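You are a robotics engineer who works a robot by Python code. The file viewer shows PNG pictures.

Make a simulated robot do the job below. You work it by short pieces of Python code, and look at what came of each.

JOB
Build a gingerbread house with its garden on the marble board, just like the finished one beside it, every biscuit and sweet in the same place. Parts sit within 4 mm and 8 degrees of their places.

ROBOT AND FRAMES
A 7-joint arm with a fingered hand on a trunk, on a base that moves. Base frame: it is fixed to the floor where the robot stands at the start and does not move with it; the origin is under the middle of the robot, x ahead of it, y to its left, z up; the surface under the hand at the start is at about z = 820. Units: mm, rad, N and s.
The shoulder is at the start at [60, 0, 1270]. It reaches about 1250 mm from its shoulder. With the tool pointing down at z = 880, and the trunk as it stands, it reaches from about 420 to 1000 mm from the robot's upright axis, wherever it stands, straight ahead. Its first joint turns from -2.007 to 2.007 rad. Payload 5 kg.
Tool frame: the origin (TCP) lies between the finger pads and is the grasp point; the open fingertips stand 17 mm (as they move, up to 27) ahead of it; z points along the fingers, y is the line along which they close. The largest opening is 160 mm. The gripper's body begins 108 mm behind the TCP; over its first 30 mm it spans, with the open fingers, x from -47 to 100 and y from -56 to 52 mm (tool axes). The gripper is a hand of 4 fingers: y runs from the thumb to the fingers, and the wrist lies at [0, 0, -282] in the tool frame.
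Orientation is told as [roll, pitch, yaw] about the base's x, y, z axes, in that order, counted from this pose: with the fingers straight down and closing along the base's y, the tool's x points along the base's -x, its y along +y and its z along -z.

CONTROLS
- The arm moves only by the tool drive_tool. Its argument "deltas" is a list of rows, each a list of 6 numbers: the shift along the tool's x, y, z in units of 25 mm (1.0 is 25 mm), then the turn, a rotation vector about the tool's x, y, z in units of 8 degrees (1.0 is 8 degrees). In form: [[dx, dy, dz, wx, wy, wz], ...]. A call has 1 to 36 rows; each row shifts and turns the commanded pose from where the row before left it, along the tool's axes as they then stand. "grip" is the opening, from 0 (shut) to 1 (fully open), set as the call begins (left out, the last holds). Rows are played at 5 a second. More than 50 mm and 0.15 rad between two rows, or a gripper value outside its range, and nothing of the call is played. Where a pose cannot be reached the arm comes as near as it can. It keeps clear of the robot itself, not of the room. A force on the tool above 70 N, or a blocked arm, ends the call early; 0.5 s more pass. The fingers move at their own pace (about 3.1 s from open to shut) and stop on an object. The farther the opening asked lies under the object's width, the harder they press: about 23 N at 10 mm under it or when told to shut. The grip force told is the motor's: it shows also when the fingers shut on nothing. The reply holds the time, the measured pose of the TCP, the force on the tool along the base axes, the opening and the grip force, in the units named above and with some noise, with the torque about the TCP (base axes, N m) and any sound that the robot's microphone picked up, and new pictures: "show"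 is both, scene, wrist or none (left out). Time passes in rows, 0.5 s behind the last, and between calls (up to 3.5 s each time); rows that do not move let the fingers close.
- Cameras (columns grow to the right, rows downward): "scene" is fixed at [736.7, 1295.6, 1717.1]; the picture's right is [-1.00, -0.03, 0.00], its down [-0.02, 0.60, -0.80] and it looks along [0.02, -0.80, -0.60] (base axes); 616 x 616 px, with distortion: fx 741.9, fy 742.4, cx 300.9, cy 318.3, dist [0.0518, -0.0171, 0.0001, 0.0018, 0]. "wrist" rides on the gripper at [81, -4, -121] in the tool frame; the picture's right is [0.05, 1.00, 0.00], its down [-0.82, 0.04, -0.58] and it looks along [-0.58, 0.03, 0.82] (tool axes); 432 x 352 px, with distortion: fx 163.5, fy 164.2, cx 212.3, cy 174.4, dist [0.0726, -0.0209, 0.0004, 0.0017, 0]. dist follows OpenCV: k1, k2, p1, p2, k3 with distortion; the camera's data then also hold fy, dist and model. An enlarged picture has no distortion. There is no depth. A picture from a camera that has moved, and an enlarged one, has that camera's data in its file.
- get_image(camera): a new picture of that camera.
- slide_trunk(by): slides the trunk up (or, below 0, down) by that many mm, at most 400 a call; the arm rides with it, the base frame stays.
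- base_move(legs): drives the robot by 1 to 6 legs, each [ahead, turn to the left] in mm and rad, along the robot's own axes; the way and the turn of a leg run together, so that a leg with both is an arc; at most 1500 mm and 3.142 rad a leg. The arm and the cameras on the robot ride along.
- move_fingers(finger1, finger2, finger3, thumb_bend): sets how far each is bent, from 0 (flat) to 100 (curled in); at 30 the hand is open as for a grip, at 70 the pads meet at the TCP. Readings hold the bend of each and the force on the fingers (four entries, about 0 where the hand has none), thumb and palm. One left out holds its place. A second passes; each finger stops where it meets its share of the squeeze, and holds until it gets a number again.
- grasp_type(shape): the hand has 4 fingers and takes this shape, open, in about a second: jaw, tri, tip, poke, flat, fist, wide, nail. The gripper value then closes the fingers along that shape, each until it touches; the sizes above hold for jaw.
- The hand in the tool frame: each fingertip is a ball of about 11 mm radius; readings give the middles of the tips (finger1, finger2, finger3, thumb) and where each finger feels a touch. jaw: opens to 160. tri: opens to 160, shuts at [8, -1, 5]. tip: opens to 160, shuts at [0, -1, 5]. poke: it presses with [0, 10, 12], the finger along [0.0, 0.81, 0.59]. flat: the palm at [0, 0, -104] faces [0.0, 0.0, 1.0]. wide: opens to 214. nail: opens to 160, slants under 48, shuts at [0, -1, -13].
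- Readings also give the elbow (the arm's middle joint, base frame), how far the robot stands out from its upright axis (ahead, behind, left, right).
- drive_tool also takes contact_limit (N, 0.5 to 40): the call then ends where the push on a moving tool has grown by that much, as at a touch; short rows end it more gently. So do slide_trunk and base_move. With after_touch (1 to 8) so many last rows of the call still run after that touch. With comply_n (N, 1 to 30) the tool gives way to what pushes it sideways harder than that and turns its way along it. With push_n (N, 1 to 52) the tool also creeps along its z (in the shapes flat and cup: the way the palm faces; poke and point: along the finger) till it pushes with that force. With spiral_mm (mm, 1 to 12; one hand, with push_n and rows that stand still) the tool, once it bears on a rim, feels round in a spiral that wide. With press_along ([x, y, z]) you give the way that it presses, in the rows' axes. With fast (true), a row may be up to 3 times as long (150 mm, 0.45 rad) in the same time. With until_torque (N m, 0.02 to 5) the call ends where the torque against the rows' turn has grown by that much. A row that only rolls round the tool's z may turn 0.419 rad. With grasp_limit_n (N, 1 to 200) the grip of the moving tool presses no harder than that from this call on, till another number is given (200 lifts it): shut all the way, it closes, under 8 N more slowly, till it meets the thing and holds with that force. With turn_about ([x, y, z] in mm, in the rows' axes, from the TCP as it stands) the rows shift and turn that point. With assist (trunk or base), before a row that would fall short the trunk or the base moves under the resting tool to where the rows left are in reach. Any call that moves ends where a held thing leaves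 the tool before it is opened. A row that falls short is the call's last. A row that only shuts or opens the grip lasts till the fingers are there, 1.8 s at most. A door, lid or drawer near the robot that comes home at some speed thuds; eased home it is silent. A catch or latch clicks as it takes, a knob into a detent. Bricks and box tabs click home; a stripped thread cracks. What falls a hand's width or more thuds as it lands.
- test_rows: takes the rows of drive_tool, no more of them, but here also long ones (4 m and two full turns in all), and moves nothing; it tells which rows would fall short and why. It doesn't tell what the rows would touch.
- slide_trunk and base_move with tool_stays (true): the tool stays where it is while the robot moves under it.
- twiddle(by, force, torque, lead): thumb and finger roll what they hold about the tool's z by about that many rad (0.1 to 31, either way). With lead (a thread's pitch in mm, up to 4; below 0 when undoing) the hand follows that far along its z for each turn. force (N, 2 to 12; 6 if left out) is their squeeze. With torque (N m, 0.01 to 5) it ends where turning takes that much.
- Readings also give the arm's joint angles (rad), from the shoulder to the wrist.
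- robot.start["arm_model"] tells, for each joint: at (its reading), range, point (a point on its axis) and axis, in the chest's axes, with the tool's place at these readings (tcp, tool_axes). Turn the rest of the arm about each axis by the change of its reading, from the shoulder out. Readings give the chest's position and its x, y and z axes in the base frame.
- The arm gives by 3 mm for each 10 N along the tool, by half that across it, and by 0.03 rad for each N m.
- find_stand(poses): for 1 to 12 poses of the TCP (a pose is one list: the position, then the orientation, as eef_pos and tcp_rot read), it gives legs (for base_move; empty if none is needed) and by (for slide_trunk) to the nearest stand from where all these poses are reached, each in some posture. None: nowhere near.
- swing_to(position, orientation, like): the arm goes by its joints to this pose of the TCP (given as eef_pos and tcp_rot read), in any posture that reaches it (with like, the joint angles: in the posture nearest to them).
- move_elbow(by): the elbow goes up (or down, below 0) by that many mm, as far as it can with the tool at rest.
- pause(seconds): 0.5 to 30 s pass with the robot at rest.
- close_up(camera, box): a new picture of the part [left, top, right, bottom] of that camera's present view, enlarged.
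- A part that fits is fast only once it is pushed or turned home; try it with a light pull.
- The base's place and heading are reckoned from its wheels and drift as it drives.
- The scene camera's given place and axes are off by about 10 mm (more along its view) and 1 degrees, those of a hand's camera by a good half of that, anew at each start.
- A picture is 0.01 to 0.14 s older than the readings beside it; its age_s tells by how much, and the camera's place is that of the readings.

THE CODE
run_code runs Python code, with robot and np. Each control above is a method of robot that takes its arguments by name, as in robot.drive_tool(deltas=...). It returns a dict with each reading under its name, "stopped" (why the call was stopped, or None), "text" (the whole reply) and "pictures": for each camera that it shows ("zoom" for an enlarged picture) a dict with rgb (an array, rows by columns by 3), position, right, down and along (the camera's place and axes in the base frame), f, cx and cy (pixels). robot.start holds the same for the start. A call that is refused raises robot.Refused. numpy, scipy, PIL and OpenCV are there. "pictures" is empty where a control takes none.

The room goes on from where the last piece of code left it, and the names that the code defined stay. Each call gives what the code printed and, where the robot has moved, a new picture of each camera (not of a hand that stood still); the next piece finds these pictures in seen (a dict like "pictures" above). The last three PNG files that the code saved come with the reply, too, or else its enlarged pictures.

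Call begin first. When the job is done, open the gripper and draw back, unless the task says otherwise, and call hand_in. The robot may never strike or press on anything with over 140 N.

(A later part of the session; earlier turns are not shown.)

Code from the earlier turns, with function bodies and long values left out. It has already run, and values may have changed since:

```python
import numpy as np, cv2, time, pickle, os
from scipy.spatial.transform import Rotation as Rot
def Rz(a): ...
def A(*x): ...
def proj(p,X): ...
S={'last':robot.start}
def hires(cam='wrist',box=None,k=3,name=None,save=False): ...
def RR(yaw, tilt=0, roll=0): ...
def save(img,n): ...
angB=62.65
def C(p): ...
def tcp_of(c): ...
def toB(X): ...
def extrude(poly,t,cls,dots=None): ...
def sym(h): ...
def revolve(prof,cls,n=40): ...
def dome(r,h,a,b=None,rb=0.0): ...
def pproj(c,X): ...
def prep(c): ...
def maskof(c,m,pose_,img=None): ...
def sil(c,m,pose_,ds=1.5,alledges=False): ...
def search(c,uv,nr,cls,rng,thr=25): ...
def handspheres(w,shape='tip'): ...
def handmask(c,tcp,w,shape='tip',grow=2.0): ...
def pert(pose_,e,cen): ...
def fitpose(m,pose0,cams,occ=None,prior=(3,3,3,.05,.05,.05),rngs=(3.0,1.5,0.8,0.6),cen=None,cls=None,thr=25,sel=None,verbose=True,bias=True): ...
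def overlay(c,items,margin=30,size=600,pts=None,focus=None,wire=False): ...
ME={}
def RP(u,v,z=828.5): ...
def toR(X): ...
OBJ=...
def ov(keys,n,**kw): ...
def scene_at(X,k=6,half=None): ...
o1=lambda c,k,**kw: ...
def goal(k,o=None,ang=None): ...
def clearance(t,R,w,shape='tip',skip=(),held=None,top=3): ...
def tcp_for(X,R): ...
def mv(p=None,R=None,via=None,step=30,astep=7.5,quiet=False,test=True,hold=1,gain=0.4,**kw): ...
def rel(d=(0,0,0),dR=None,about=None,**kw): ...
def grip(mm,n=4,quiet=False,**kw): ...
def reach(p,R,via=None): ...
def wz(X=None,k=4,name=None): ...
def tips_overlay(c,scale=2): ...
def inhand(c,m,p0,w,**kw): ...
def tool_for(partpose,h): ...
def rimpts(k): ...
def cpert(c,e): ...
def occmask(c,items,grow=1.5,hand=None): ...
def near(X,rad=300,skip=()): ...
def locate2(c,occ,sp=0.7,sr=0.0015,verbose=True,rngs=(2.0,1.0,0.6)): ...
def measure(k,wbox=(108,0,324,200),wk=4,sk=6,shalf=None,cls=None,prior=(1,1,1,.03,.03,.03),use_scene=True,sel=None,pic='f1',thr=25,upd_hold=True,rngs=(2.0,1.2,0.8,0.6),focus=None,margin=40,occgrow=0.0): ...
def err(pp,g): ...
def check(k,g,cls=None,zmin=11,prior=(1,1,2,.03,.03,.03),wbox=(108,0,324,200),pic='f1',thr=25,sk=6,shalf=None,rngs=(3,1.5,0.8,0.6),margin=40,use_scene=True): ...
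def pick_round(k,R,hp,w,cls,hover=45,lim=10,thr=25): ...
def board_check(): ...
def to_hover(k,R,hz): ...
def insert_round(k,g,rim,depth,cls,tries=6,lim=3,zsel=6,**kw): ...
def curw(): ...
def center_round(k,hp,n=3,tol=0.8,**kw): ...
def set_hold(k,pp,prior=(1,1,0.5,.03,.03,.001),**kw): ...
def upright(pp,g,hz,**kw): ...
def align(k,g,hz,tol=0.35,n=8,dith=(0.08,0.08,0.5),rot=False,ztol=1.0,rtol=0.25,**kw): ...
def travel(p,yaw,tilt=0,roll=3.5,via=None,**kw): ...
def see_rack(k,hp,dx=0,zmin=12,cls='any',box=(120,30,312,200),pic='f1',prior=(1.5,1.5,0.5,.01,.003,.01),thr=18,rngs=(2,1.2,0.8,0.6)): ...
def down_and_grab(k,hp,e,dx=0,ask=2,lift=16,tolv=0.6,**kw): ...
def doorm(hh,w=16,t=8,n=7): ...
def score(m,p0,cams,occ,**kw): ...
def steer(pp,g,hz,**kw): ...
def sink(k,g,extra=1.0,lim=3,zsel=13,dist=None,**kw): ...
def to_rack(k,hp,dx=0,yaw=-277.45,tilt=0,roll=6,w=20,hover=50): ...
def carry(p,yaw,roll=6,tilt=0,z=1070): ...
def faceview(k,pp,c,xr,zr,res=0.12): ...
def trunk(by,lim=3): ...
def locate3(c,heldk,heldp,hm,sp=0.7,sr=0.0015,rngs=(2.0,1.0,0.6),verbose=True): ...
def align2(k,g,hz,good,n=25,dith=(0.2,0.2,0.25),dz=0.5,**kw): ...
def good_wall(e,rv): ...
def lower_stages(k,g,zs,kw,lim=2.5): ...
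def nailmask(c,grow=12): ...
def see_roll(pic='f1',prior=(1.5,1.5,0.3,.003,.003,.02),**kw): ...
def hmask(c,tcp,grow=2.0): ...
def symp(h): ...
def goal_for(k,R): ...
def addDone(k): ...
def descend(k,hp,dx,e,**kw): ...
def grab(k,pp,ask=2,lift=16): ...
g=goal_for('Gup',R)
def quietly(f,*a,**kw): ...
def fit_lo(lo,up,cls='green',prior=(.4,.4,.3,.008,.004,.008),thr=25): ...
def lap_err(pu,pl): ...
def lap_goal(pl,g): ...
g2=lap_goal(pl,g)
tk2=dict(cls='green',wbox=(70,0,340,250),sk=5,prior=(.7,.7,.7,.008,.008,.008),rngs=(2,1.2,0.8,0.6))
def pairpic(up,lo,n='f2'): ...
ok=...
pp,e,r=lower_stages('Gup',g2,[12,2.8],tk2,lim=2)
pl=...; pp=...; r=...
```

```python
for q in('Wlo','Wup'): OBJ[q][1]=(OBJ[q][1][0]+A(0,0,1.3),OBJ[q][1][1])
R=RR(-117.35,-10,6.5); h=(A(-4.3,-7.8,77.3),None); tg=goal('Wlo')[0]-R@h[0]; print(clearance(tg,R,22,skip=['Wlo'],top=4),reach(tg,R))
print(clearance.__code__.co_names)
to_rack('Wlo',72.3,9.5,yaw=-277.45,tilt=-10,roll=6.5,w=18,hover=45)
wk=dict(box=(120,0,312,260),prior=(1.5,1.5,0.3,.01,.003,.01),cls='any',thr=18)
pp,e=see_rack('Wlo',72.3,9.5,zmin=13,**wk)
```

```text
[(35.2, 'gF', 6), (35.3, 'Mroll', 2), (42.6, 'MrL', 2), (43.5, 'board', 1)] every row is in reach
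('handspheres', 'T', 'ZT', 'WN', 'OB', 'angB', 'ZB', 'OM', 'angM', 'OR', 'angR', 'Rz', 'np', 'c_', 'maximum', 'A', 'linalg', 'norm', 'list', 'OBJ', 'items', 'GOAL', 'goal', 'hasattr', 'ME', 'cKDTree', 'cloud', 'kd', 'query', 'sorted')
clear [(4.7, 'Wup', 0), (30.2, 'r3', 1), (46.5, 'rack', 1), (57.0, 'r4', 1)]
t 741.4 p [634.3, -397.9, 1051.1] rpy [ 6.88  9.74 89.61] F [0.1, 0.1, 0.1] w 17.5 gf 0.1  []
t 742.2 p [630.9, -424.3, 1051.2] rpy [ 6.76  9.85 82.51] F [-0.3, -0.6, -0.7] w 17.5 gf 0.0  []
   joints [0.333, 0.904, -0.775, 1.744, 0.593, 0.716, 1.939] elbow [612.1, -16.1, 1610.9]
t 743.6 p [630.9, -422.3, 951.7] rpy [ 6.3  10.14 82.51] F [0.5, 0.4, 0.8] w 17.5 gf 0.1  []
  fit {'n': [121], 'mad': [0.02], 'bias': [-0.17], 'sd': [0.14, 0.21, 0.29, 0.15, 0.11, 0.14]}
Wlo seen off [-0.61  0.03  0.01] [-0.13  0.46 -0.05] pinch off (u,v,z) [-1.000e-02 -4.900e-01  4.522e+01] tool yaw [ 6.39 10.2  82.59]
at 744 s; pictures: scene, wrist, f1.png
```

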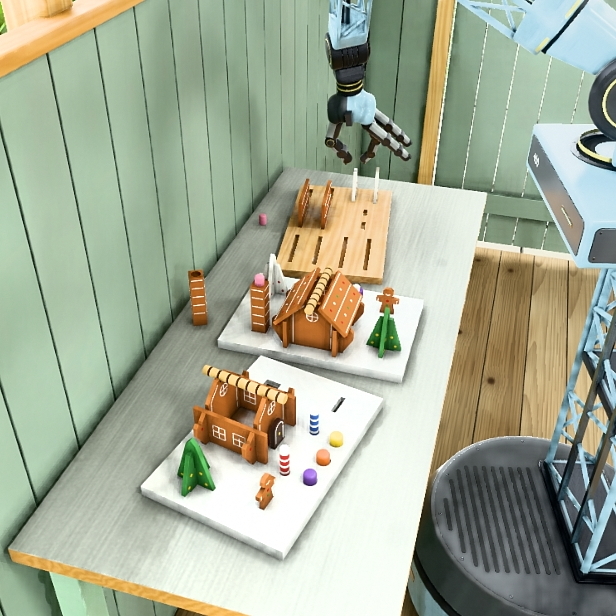

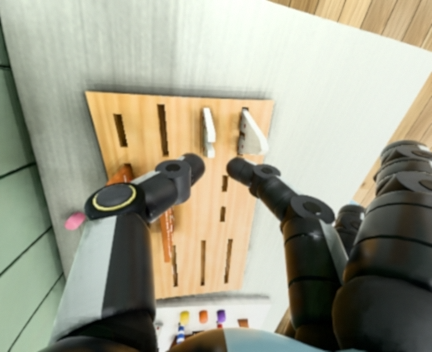

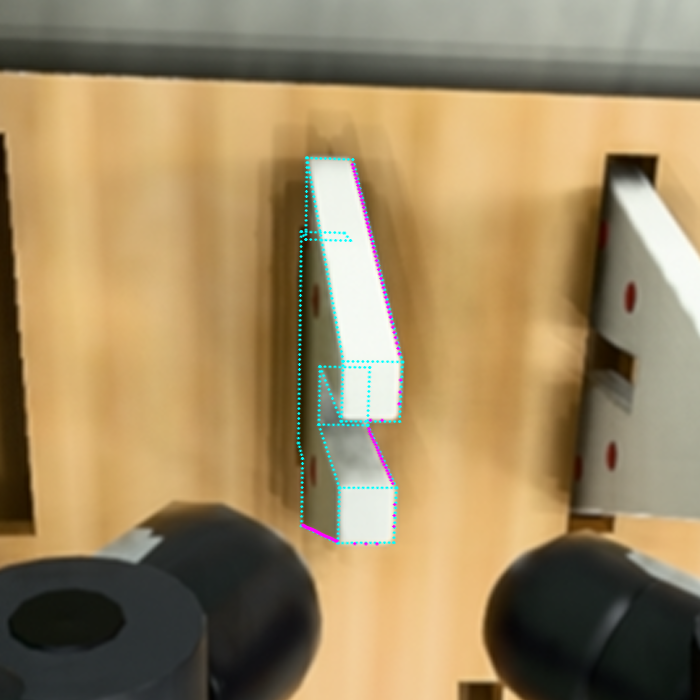

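```python
pp,e=descend('Wlo',72.3,9.5,e,zmin=13,**wk)
print(S['last']['finger forces'])
save(scene_at(pp[0]+A(0,0,70),k=6)['rgb'],'f2')
```

```text
fit {'n': [76], 'mad': [0.02], 'bias': [-0.03], 'sd': [0.16, 0.34, 0.3, 0.49, 0.12, 0.15]}
Wlo seen off [1.25 0.36 0.05] [-0.06  0.02 -0.06] pinch off (u,v,z) [-1.59  1.08 24.37] tool yaw [ 6.29 10.2  82.54]
t 745.9 p [631.8, -422.8, 915.1] rpy [ 6.25 10.14 82.56] F [0.2, 0.1, 0.1] w 17.5 gf 0.1  []
  fit {'n': [98], 'mad': [0.03], 'bias': [-0.26], 'sd': [0.13, 0.3, 0.29, 0.32, 0.12, 0.14]}
Wlo seen off [-0.03 -0.19 -0.06] [-0.06  0.27 -0.05] pinch off (u,v,z) [ 0.55 -0.7   8.55] tool yaw [ 6.31 10.18 82.46]
t 747.0 p [630.0, -422.5, 907.8] rpy [ 6.25 10.14 82.56] F [0.6, 0.6, -0.2] w 17.5 gf 0.0  []
  fit {'n': [103], 'mad': [0.02], 'bias': [-0.3], 'sd': [0.13, 0.29, 0.29, 0.31, 0.12, 0.14]}
Wlo seen off [-0.46  0.89 -0.1 ] [-0.01  0.16  0.04] pinch off (u,v,z) [ 0.78 -0.67  0.04] tool yaw [ 6.34 10.22 82.57]
[0.1, 0.0, 0.0, 0.0, 0.0, 0.0]
at 747 s; pictures: scene, wrist, f1.png, f2.png
```

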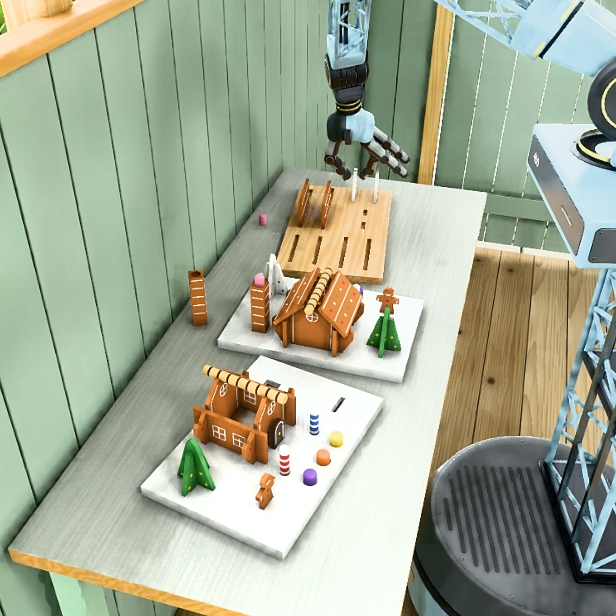

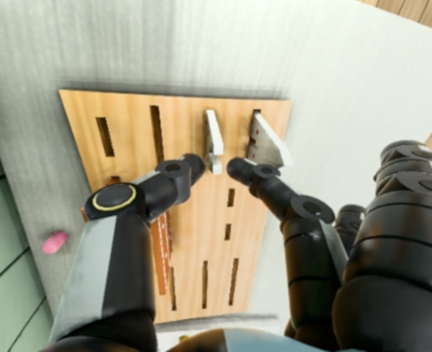

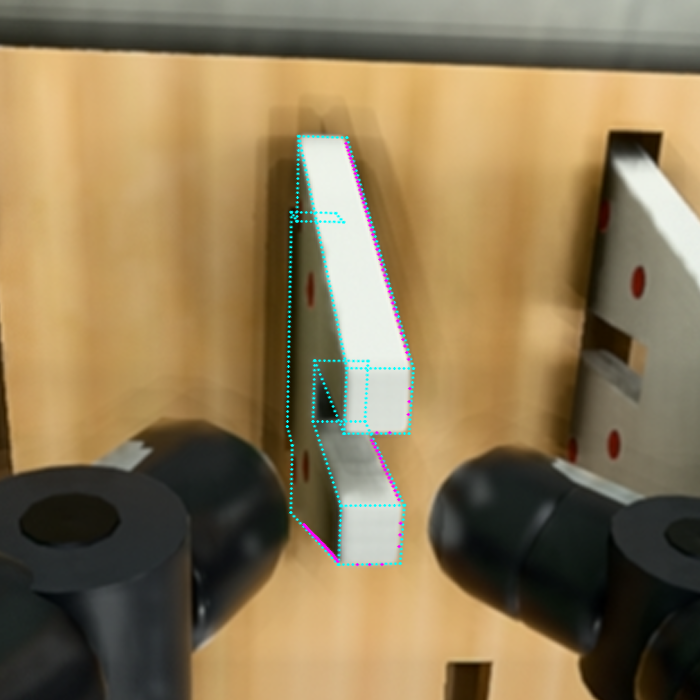

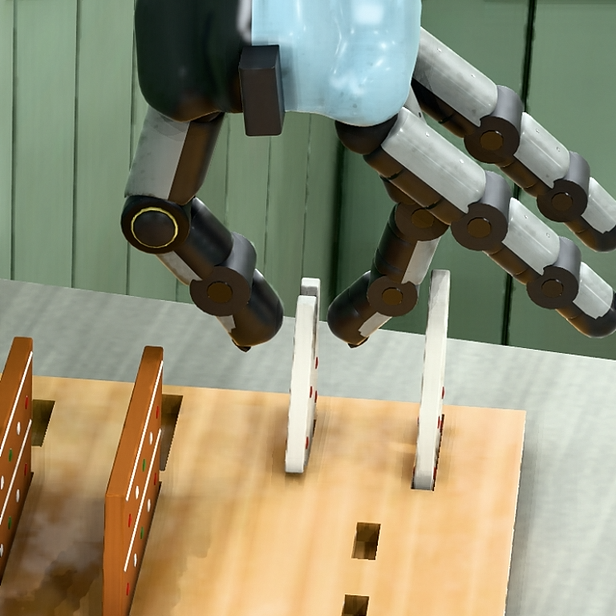

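```python
r=grab('Wlo',pp)
R=RR(-117.35,-10,6.5); g=goal_for('Wlo',R); h=S['hold'][1]
print(np.degrees(Rot.from_matrix(g[1].T@R@h[1]).as_rotvec()))
tg=g[0]-R@h[0]; print(tg,clearance(tg,R,22,skip=['Wlo'],top=4))
carry(tg+A(0,0,24),-117.35,roll=6.5,tilt=-10,z=1090)
wk1=dict(cls='any',wbox=(70,0,340,250),sk=6,prior=(1.5,1.5,1.5,.02,.02,.02),rngs=(2,1.2,0.8,0.6),thr=12,upd_hold=False)
pp=measure('Wlo',**wk1); print(err(pp,g))
save(faceview('Wlo',pp,S['cams'][1],(-42,42),(-6,88),res=0.1),'f2')
```

```text
t 749.6 p [629.9, -422.5, 907.9] rpy [ 6.25 10.14 82.56] F [-0.2, -0.1, -0.1] w 3.6 gf 23.7  []
[0.0, 20.9, 0.1, 0.0, 21.0, 0.1] [None, [0.1, 3.5, 4.6], None, [-0.3, -4.0, 4.6]] [27.0, 70.0, 26.0, 69.0] [-0.27, 0.0, 0.2]
hold [-2.52 -7.42 77.65]
t 751.6 p [629.8, -422.1, 923.0] rpy [ 6.25 10.14 82.56] F [0.7, 0.7, -1.0] w 3.6 gf 22.9  []
[0.0, 21.0, 0.0, 0.0, 20.9, 0.0] [None, [0.6, 4.3, 5.4], None, [0.3, -4.6, 4.2]]
[ 0.14596932 -0.06348248 -0.01336997]
[682.14582459 347.12227707 906.84214677] [(33.6, 'Mroll', 2), (36.2, 'gF', 6), (41.0, 'MrL', 2), (43.5, 'board', 1)]
t 759.7 p [683.3, 347.7, 1090.6] rpy [   6.65   10.08 -117.28] F [-0.8, -0.2, -1.0] w 3.6 gf 22.3  []
   joints [-0.356, 0.36, 0.068, 2.398, -0.005, 0.175, 0.897] elbow [442.6, 227.0, 1776.1]
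t 761.5 p [680.5, 347.8, 931.4] rpy [   6.36   10.03 -117.4 ] F [-1.0, -0.5, -0.1] w 3.8 gf 22.8  []
  loc3 n 107 32 mad [0.03, 0.08] e [0.23 1.02 0.29] [ 2.2  2.1 -1.2] b [ 0.03 -0.31]
  fit {'n': [67, 100], 'mad': [0.1, 0.03], 'bias': [0.05, -0.27], 'sd': [0.03, 0.23, 0.28, 0.18, 0.07, 0.11]}
  in hand [-4.3  -7.7  78.19] change [-1.79 -0.29  0.55] [-0.06 -0.99  0.08]
(array([-0.91857919,  2.6411116 , 23.72541542]), array([ 0.15164211,  1.01975237, -0.19070228]))
at 761 s; pictures: scene, wrist, f1.png, f2.png
```

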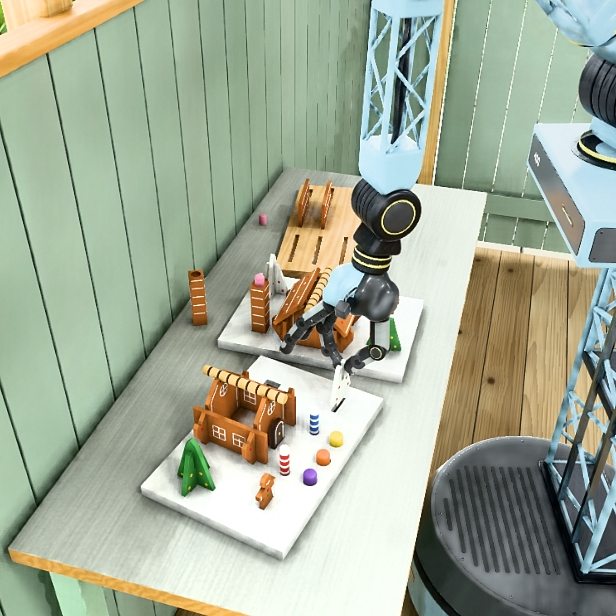

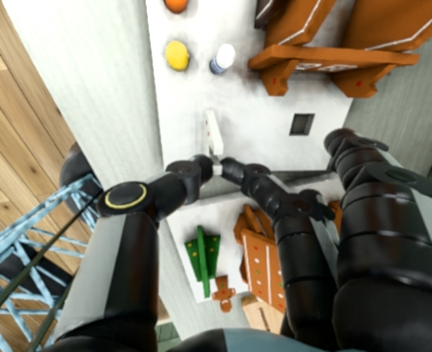

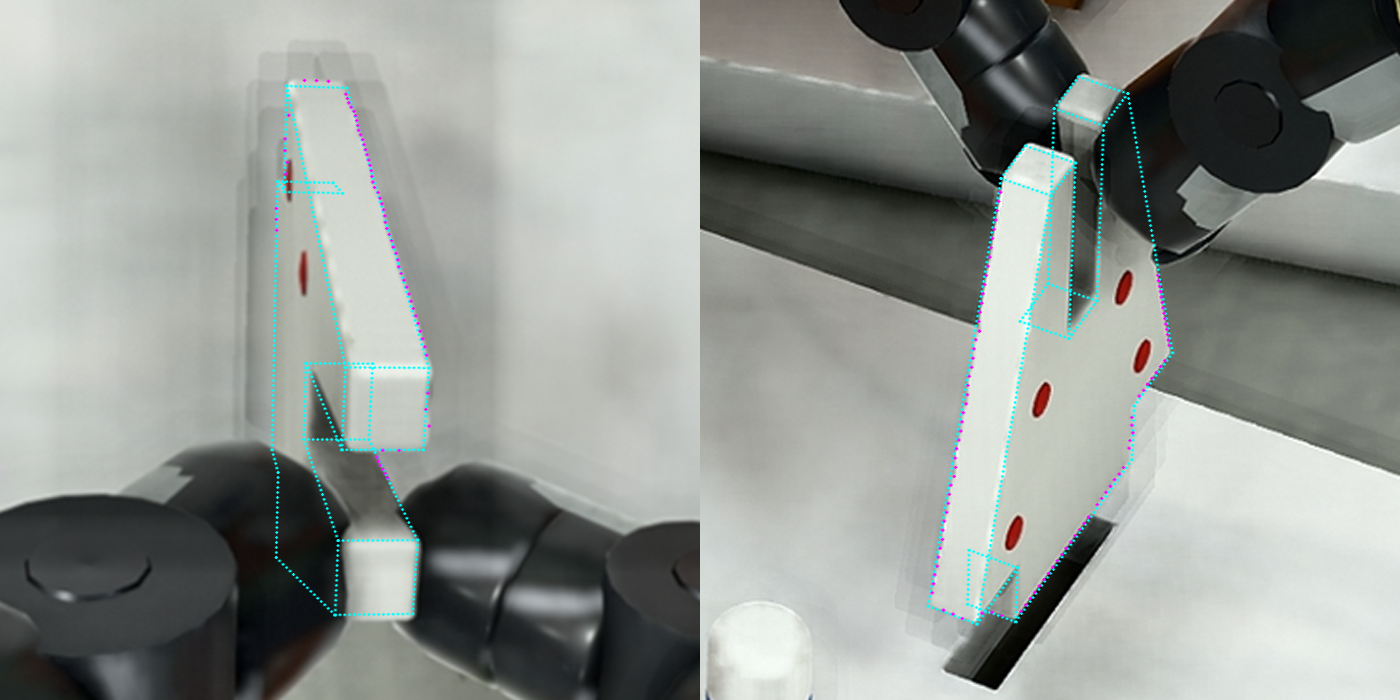

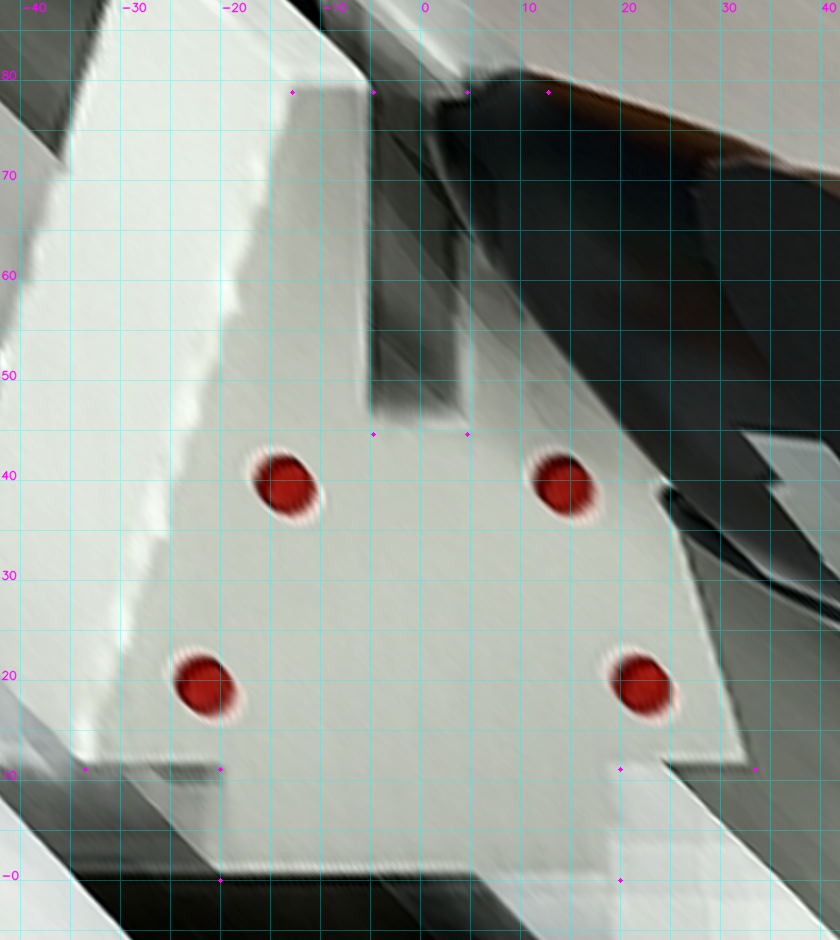

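```python
from scipy.optimize import least_squares
DOTS={'tlo':[(-22,19.3),(22,19.3),(-14,39.3),(14,39.3)],'tup':[(-22,9.6),(22,9.6),(-14,29.6),(14,29.6)]}
def find_dots(k,pp,cams,occ=None):
    obs=[]
    for ci,c in enumerate(cams):
        im=c['rgb'].astype(np.float32); red=im[...,0]-0.5*(im[...,1]+im[...,2])
        ratio=red/(im[...,0]+20)
        sg=np.sign((c['position']-pp[0])@pp[1][:,1])
        for x,z in DOTS[OBJ[k][0]]:
            P=A(x,sg*4.3,z); X=pp[0]+pp[1]@P; u=proj(c,X); sc=c['f']/((X-c['position'])@c['along']); rad=int(6.5*sc)
            x0,y0=int(u[0])-rad,int(u[1])-rad
            if x0<0 or y0<0 or x0+2*rad>=im.shape[1] or y0+2*rad>=im.shape[0]: continue
            w=ratio[y0:y0+2*rad+1,x0:x0+2*rad+1]; gb=(im[y0:y0+2*rad+1,x0:x0+2*rad+1,1]-im[y0:y0+2*rad+1,x0:x0+2*rad+1,2])/(im[y0:y0+2*rad+1,x0:x0+2*rad+1,0]+20)
            w=np.where(gb<0.15,w,0)
            if w.max()<0.25: continue
            n,lab,st,cen=cv2.connectedComponentsWithStats((w>0.5*w.max()).astype(np.uint8))
            j=1+np.argmin(np.linalg.norm(cen[1:]+A(x0,y0)-u,axis=1)); q=cen[j]+A(x0,y0)
            if np.linalg.norm(q-u)/sc>3: continue
            # the whole dot must show: compare its length with the model's
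            ring=np.array([proj(c,pp[0]+pp[1]@(P+2.7*A(np.cos(a),0,np.sin(a)))) for a in np.linspace(0,6.28,24)])
            L=np.ptp(ring,axis=0); got=st[j,2:4]; ax=int(np.argmax(L))
            if not 0.8<got[ax]/L[ax]<1.35: continue
            obs.append((ci,P,q,sc))
    return obs
def dotfit(k,pp,cams,prior=(1,1,1,.008,.008,.008),sd=0.07):
    obs=find_dots(k,pp,cams); cen=A(0,0,30)
    def P_(x):
        dR=Rot.from_rotvec(x[3:]).as_matrix(); c0=pp[0]+pp[1]@cen
        return (c0+x[:3]+dR@(pp[0]-c0),dR@pp[1])
    def f(x):
        p=P_(x); return np.r_[np.concatenate([(proj(cams[ci],p[0]+p[1]@P)-q)/sc/sd for ci,P,q,sc in obs]),x/A(prior)]
    s=least_squares(f,np.zeros(6),x_scale=A(prior)); r=f(s.x)[:-6]*sd
    return P_(s.x),[sum(o[0]==i for o in obs) for i in range(len(cams))],round(float(np.abs(r).max()),2)
pd,n,mx=dotfit('Wlo',pp,S['cams']); t,Rt=S['tcpv']; print(err(pd,g),n,mx,Rt.T@(pd[0]-t))
S['hold']=('Wlo',(Rt.T@(pd[0]-t),Rt.T@pd[1]))
wk2=dict(cls='any',wbox=(70,0,340,250),sk=6,prior=(.5,.5,.4,.008,.008,.008),rngs=(1.2,0.8,0.6),thr=10)
steer(pd,g,13,step=8)
pp=measure('Wlo',**wk2); print(err(pp,g))
pd,n,mx=dotfit('Wlo',pp,S['cams']); t,Rt=S['tcpv']; print(err(pd,g),n,mx,Rt.T@(pd[0]-t))
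```

```text
(array([-0.20721999,  2.83872328, 24.81138891]), array([ 0.3842246 ,  0.83488291, -0.18817348])) [1, 4] 0.18 [-3.41342405 -7.79949435 77.23342861]
t 762.2 p [684.2, 345.7, 919.4] rpy [   6.7    10.83 -116.71] F [0.0, 0.4, -0.1] w 3.8 gf 22.7  []
  loc3 n 103 26 mad [0.04, 0.1] e [1.01 0.8  0.72] [ 2.2  1.5 -1.2] b [ 0.07 -0.18]
  fit {'n': [89, 93], 'mad': [0.07, 0.04], 'bias': [0.03, -0.31], 'sd': [0.03, 0.16, 0.2, 0.16, 0.08, 0.11]}
  in hand [-4.15 -7.81 78.03] change [-0.74 -0.01  0.79] [-0.11 -0.14  0.04]
(array([-1.16834943, -0.59440447, 11.63192342]), array([-0.11390006,  0.21211531,  0.24897086]))
(array([-0.5523986 , -0.48407468, 12.59752481]), array([0.00811104, 0.04134785, 0.36932661])) [1, 4] 0.19 [-3.36583688 -7.8210991  77.18619935]
at 762 s; pictures: scene, wrist, f1.png
```

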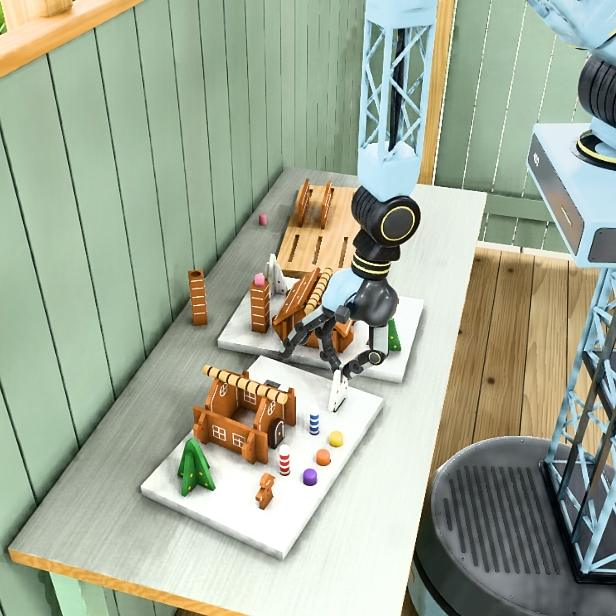

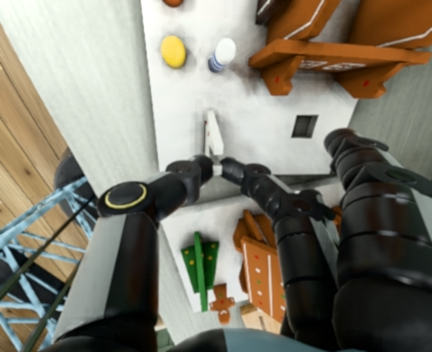

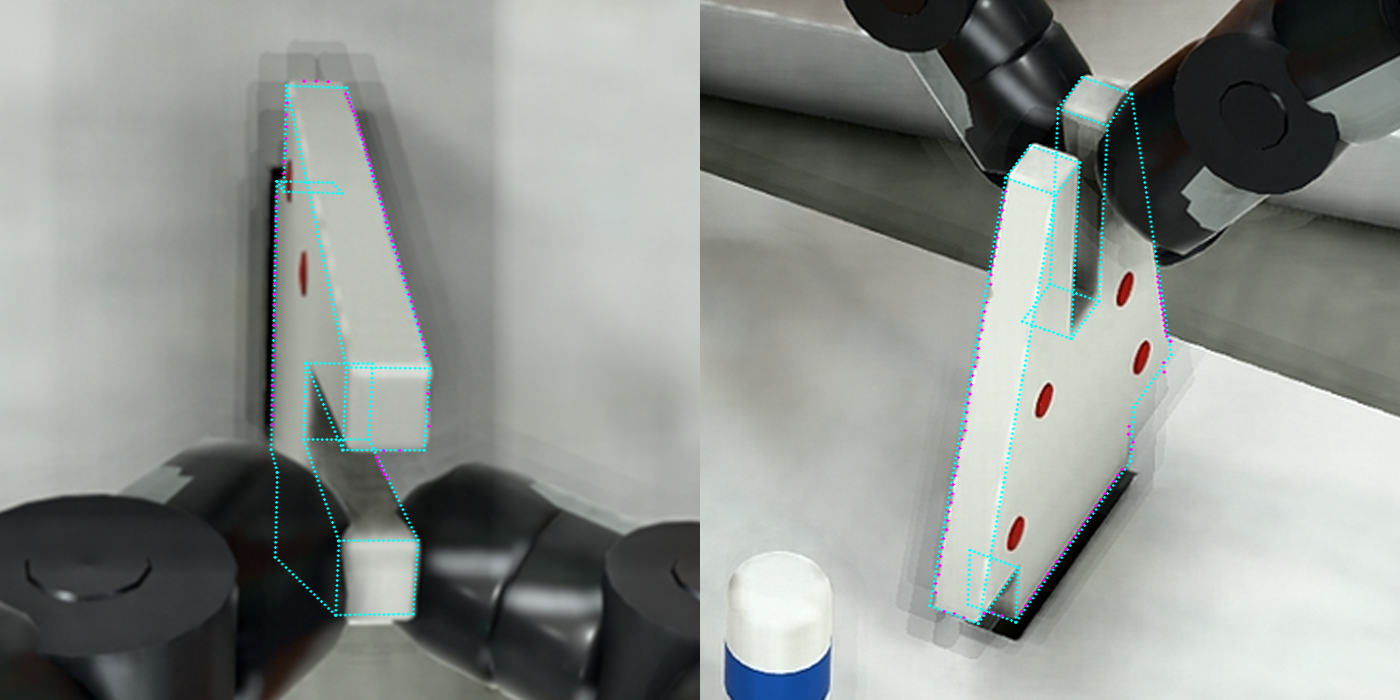

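```python
measure0=measure
def measure(k,**kw):
    if k[0]!='W': return measure0(k,**kw)
    h=S['hold'][1]; kw=dict(kw); kw['upd_hold']=False
    pe=measure0(k,**kw); t,Rt=S['tcpv']; p0=(t+Rt@h[0],Rt@h[1])
    try: pd,n,mx=dotfit(k,p0,S['cams'],prior=(.5,.5,.4,.006,.006,.006))
    except Exception as ex: print('no dots',ex); pd,n,mx=p0,[0,0],0
    OBJ[k][1]=pd; S['hold']=(k,(Rt.T@(pd[0]-t),Rt.T@pd[1])); S['fitinfo']=dict(mad=mx,n=n); S['pe']=pe
    print('  dots',n,mx,'hold',S['hold'][1][0].round(2),'edge-dots',((pe[0]-pd[0])@Rz(angB)).round(2))
    save(np.hstack([overlay(c,[(ME[OBJ[k][0]],pd)],margin=40,size=700) for c in S['cams']]),kw.get('pic','f1'))
    return pd
S['hold']=('Wlo',(Rt.T@(pd[0]-t),Rt.T@pd[1]))
pp,ok=align2('Wlo',g,12.3,lambda e,rv: abs(e[0]-0.1)<0.3 and abs(e[1])+abs(rv[2])*0.35<0.35 and abs(rv[0])<0.8 and abs(rv[1])<0.8,n=14,dith=(0.1,0.1,0.1),**wk2)
```

```text
Wlo err [-0.47, -0.44, 12.67] rot [0.03, 0.01, 0.38] 0.21 [1, 4] 
Wlo err [-0.16, -0.02, 12.91] rot [-0.04, 0.08, -0.15] 0.17 [1, 4] OK
  loc3 n 102 27 mad [0.05, 0.07] e [-0.65  0.19 -1.03] [ 2.4  2.9 -0.6] b [ 0.02 -0.21]
  fit {'n': [90, 98], 'mad': [0.08, 0.04], 'bias': [0.01, -0.29], 'sd': [0.03, 0.15, 0.19, 0.16, 0.07, 0.11]}
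  in hand [-3.97 -7.77 77.89] change [-0.7   0.09  0.76] [-0.2  -0.11  0.  ]
  dots [1, 4] 0.17 hold [-3.26 -7.79 77.07] edge-dots [-0.54 -0.11 -0.92]
at 763 s; pictures: scene, wrist, f1.png
```

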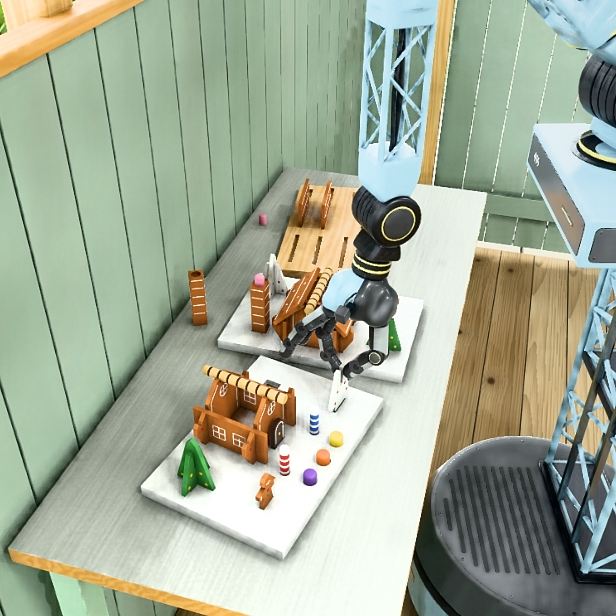

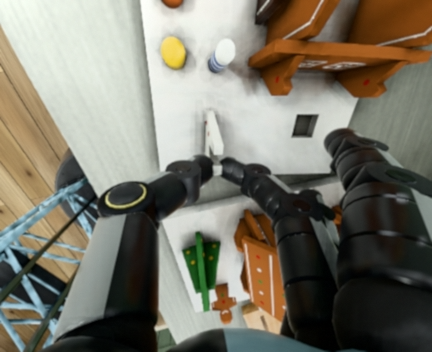

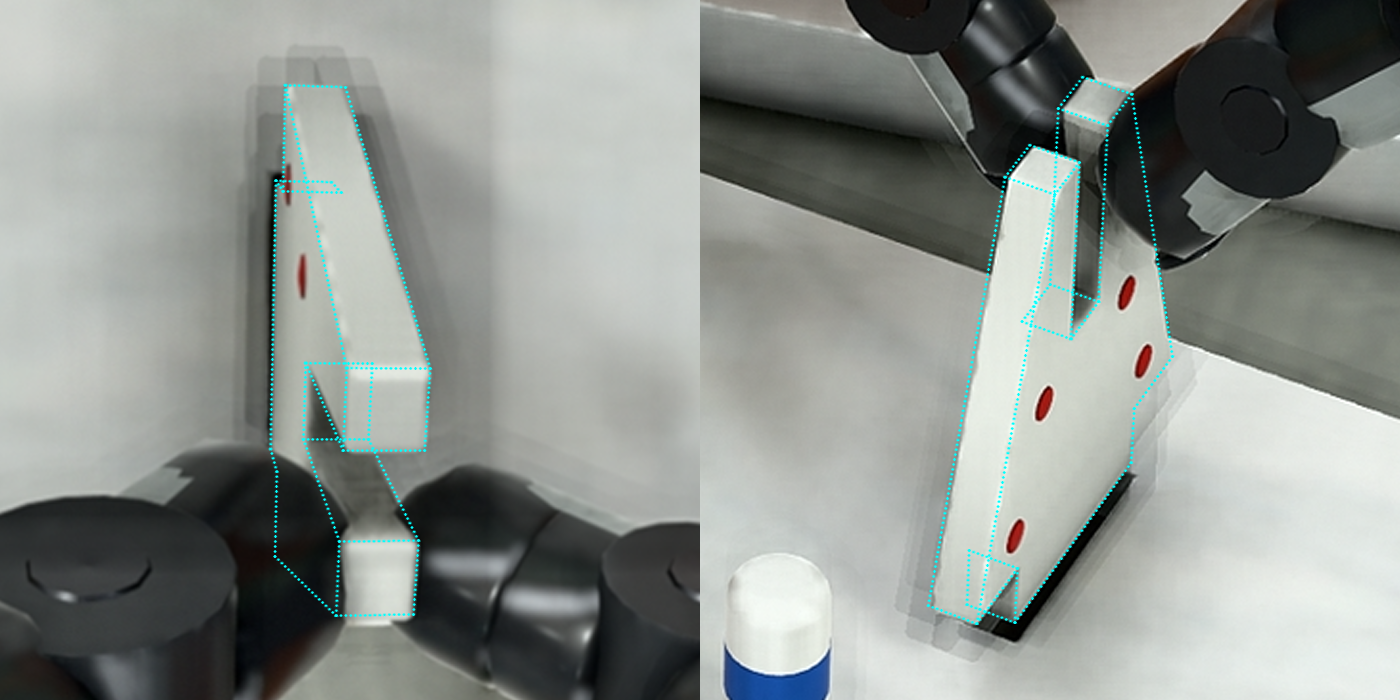

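```python
pp,e,r=lower_stages('Wlo',g,[7,0.9],wk2,lim=2)
print(r['force'],r['finger forces'],r['stopped'])
```

```text
t 763.6 p [682.4, 345.8, 911.8] rpy [   6.7    10.77 -117.23] F [1.2, -0.5, 0.2] w 3.8 gf 23.5  []
   chest 1325.3 -> 1322.0 [-0.375, 0.777, 0.037, 2.363, -0.026, -0.216, 0.901]
   -> Wlo [-0.35  0.09  6.64] [ 0.04 -0.02 -0.08] 0.16 [2, 4] hold [-3.21 -7.79 76.94]
t 764.6 p [682.0, 345.8, 907.1] rpy [   6.76   10.77 -117.4 ] F [0.2, 0.3, 0.4] w 3.8 gf 22.8  []
   chest 1322.0 -> 1315.6 [-0.377, 0.773, 0.035, 2.363, -0.028, -0.215, 0.902]
   -> Wlo [-0.03  0.29  0.81] [0.02 0.01 0.01] 0.08 [2, 4] hold [-3.29 -7.74 76.94]
[0.2, 0.3, 0.4] [0.0, 21.3, 0.0, 0.0, 21.3, 0.0] None
at 765 s; pictures: scene, wrist, f1.png
```

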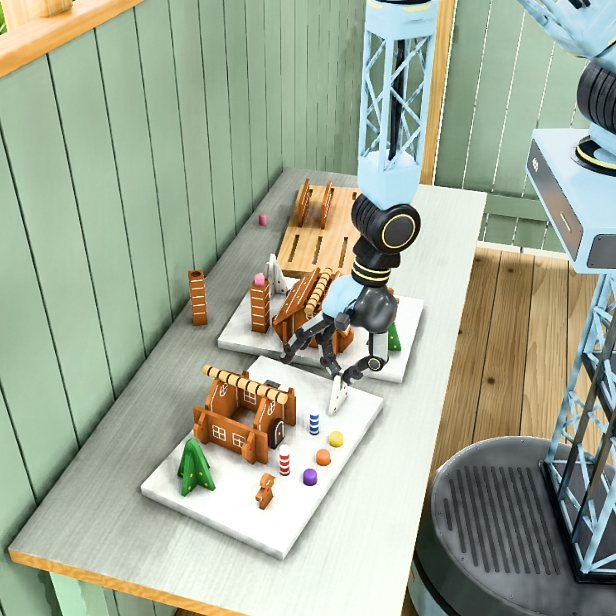

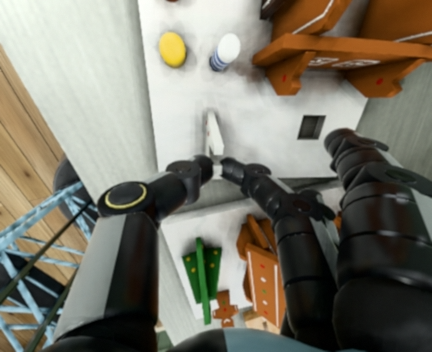

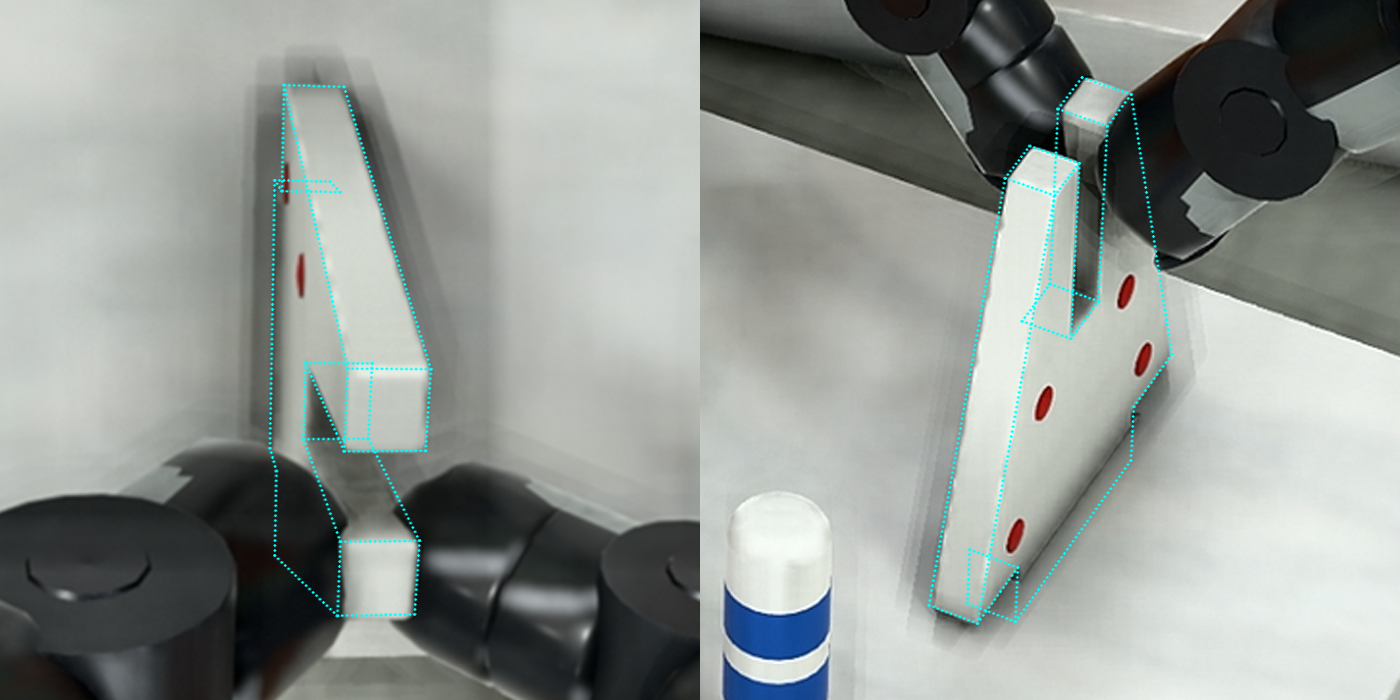

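```python
r=grip(20,n=5); S['hold']=None
r=trunk(25,lim=None); addDone('Wlo')
def wcams(X,skip,wbox=(70,0,340,250),sk=6):
    cw=prep(C(hires('wrist',list(wbox),k=4))); t,R=tcp_of(cw); cw=locate3(cw,None,None,hmask(cw,(t,R)))
    S['cams']=[cw,prep(scene_at(X,k=sk))]; S['tcpv']=tcp_of(cw); return S['cams']
cams=wcams(g[0]+A(0,0,40),[]); pl,n,mx=dotfit('Wlo',OBJ['Wlo'][1],cams); OBJ['Wlo'][1]=pl; print(err(pl,g),n,mx)
for yaw in(-27.35,-207.35):
    R=RR(yaw,0,6.2); tg=goal('Wup')[0]-R@A(0,-8.5,87.5); print(yaw,clearance(tg,R,20,skip=['Wup'],top=5),reach(tg,R))
to_rack('Wup',83.5,0,yaw=-277.45,tilt=0,roll=6.2,w=18,hover=42)
pp,e=see_rack('Wup',83.5,0,zmin=10,**wk)
```

```text
t 766.8 p [681.9, 345.8, 907.0] rpy [   6.76   10.77 -117.4 ] F [0.9, -1.3, -0.3] w 21.3 gf 0.1  []
t 767.9 p [682.6, 346.3, 932.2] rpy [   6.76   10.77 -117.4 ] F [0.5, -0.2, 0.4] w 21.3 gf 0.2  []
   chest 1315.6 -> 1338.5 [-0.374, 0.77, 0.037, 2.363, -0.026, -0.211, 0.899]
  loc3 n 112 33 mad [0.04, 0.1] e [ 0.8   0.03 -0.42] [ 2.1  1.  -0.9] b [ 0.04 -0.52]
(array([0.12578876, 0.32616109, 0.94347526]), array([ 0.0941136 , -0.1229775 ,  0.00101193])) [2, 4] 0.15
-27.35 [(-3.4, 'roll', 2), (2.3, 'Wlo', 1), (17.4, 'gF', 6), (19.0, 'wL', 6), (30.4, 'cB', 6)] every row is in reach
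-207.35 [(2.3, 'Wlo', 1), (27.2, 'MrR', 6), (36.0, 'MwR', 6), (40.9, 'cB', 1), (42.8, 'MgB', 6)] every row is in reach
clear [(57.6, 'rack', 1), (72.9, 'table', 1), (73.3, 'r3', 1), (111.4, 'r4', 1)]
t 775.8 p [576.5, -426.1, 1050.1] rpy [ 6.13  0.11 82.62] F [0.3, -0.9, 0.5] w 16.8 gf 0.1  []
   joints [0.499, 0.888, -0.695, 1.738, 0.616, 0.822, 1.792] elbow [582.9, -74.3, 1628.2]
t 776.9 p [575.6, -426.1, 961.6] rpy [ 6.250e+00 -6.000e-02  8.285e+01] F [-0.8, 0.7, 0.6] w 16.8 gf 0.0  []
  fit {'n': [126], 'mad': [0.03], 'bias': [-0.04], 'sd': [0.09, 0.35, 0.3, 0.39, 0.1, 0.24]}
Wup seen off [-0.73 -0.27 -0.02] [-0.04 -0.09  0.2 ] pinch off (u,v,z) [ 0.42 -0.97 44.26] tool yaw [6.200e+00 2.000e-02 8.283e+01]
at 777 s; pictures: scene, wrist, f1.png
```

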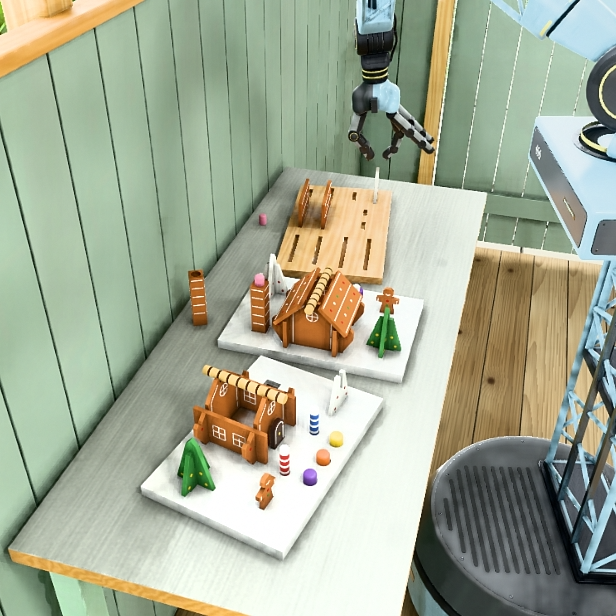

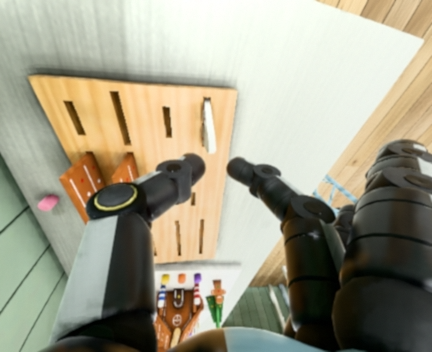

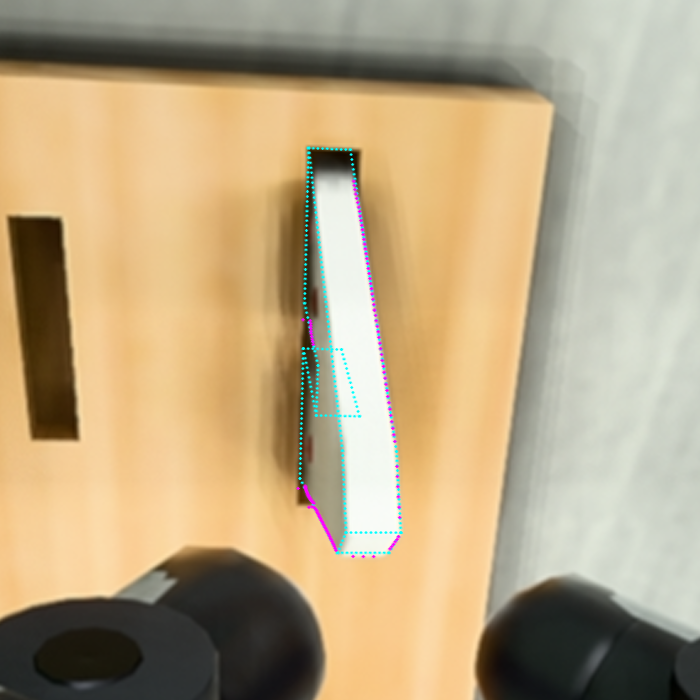

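```python
pp,e=descend('Wup',83.5,0,e,zmin=10,**wk)
r=grab('Wup',pp)
R=RR(-207.35,0,6.2); g=goal_for('Wup',R); h=S['hold'][1]
print(np.degrees(Rot.from_matrix(g[1].T@R@h[1]).as_rotvec()))
tg=g[0]-R@h[0]
carry(tg+A(0,0,85),-207.35,roll=6.2,tilt=0,z=1095)
wk1=dict(cls='any',wbox=(70,0,340,250),sk=5,prior=(1.,1.,1.,.01,.01,.01),rngs=(2,1.2,0.8,0.6),thr=12)
pp=measure('Wup',**wk1); print(err(pp,g))
pp=measure('Wup',**wk1); print(err(pp,g))
pl,n,mx=dotfit('Wlo',OBJ['Wlo'][1],S['cams'],prior=(.4,.4,.3,.008,.004,.008)); print(err(pl,goal('Wlo'))[0],n,mx); pairpic('Wup','Wlo')
```

```text
fit {'n': [125], 'mad': [0.04], 'bias': [-0.09], 'sd': [0.08, 0.38, 0.3, 0.43, 0.09, 0.21]}
Wup seen off [ 0.49  1.22 -0.  ] [-0.06  0.05  0.11] pinch off (u,v,z) [ 0.15 -0.23 24.17] tool yaw [ 6.19  0.   82.77]
t 778.8 p [575.5, -425.5, 925.9] rpy [ 6.250e+00 -6.000e-02  8.285e+01] F [-1.1, 0.0, 0.1] w 16.8 gf 0.1  []
  fit {'n': [105], 'mad': [0.05], 'bias': [-0.2], 'sd': [0.08, 0.41, 0.3, 0.44, 0.1, 0.21]}
Wup seen off [-1.    0.22 -0.09] [-0.02 -0.31  0.15] pinch off (u,v,z) [ 2.48 -0.42  7.54] tool yaw [ 6.180e+00 -6.000e-02  8.274e+01]
t 779.9 p [575.2, -428.4, 919.4] rpy [ 6.130e+00 -6.000e-02  8.285e+01] F [0.0, -0.6, -0.4] w 16.8 gf 0.1  []
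  fit {'n': [84], 'mad': [0.04], 'bias': [-0.13], 'sd': [0.08, 0.46, 0.29, 0.48, 0.11, 0.36]}
Wup seen off [-2.01  0.26 -0.11] [ 0.03 -0.17  0.4 ] pinch off (u,v,z) [-0.75 -0.06  1.3 ] tool yaw [ 6.190e+00 -8.000e-02  8.275e+01]
  fit {'n': [86], 'mad': [0.04], 'bias': [-0.14], 'sd': [0.08, 0.44, 0.29, 0.46, 0.11, 0.35]}
Wup seen off [-0.9  -0.01 -0.09] [0.01 0.05 0.44] pinch off (u,v,z) [-0.69 -0.15 -0.83] tool yaw [ 6.190e+00 -1.000e-02  8.274e+01]
t 783.2 p [575.4, -426.5, 918.1] rpy [ 6.130e+00 -6.000e-02  8.285e+01] F [-1.1, 0.5, 0.1] w 2.6 gf 22.9  []
[0.0, 22.0, 0.0, 0.0, 22.1, 0.0] [None, [0.2, 4.7, 5.1], None, [0.2, -3.0, 5.0]] [19.0, 69.0, 22.0, 70.0] [0.08, 0.0, 0.12]
hold [-0.6  -8.75 87.2 ]
t 785.2 p [574.9, -428.5, 932.5] rpy [ 6.130e+00 -6.000e-02  8.285e+01] F [0.7, 1.4, -0.1] w 2.6 gf 23.2  []
[0.0, 22.0, 0.0, 0.0, 21.9, 0.0] [None, [0.3, 5.6, 5.3], None, [-0.3, -3.1, 4.6]]
[0.01937705 0.06083353 0.25281584]
t 793.2 p [688.9, 355.5, 1097.0] rpy [ 6.0700e+00 -6.0000e-02  1.5269e+02] F [0.1, -0.8, -0.1] w 2.5 gf 22.7  []
   joints [-0.895, 0.524, -0.494, 2.176, 0.309, 0.604, 2.217] elbow [433.5, 357.7, 1754.0]
t 794.5 p [690.8, 356.7, 1011.5] rpy [ 6.0700e+00 -1.1000e-01  1.5269e+02] F [0.3, -0.2, 0.3] w 2.5 gf 23.0  []
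  loc3 n 96 30 mad [0.03, 0.14] e [-0.64  0.3  -0.39] [-1.9 -0.2  0.3] b [-0.14 -0.45]
  fit {'n': [32, 99], 'mad': [0.07, 0.04], 'bias': [-0.12, -0.27], 'sd': [0.05, 0.06, 0.1, 0.11, 0.11, 0.14]}
  in hand [-1.79 -8.48 87.15] change [-1.19  0.28 -0.05] [ 0.45 -0.03  0.51]
  dots [0, 4] 0.05 hold [-1.72 -8.12 87.11] edge-dots [ 0.36  0.08 -0.08]
(array([ 1.52451821e+00, -6.22656809e-02,  8.52708498e+01]), array([-0.05360301, -0.32363807,  0.02192073]))
  loc3 n 96 30 mad [0.03, 0.13] e [-0.66  0.2  -0.42] [-1.6 -0.2  0.2] b [-0.11 -0.46]
  fit {'n': [33, 101], 'mad': [0.06, 0.04], 'bias': [-0.11, -0.28], 'sd': [0.05, 0.07, 0.11, 0.11, 0.11, 0.14]}
  in hand [-1.83 -8.51 87.13] change [-0.11 -0.4   0.02] [ 0.21 -0.09  0.21]
  dots [0, 4] 0.03 hold [-1.74 -8.17 87.09] edge-dots [ 0.33  0.08 -0.08]
(array([ 1.55375981e+00, -4.44656624e-02,  8.52548092e+01]), array([-0.04352986, -0.42951918, -0.01822863]))
[0.0115176  0.37871313 0.97948186] [1, 3] 0.13
at 794 s; pictures: scene, wrist, f1.png, f2.png
```

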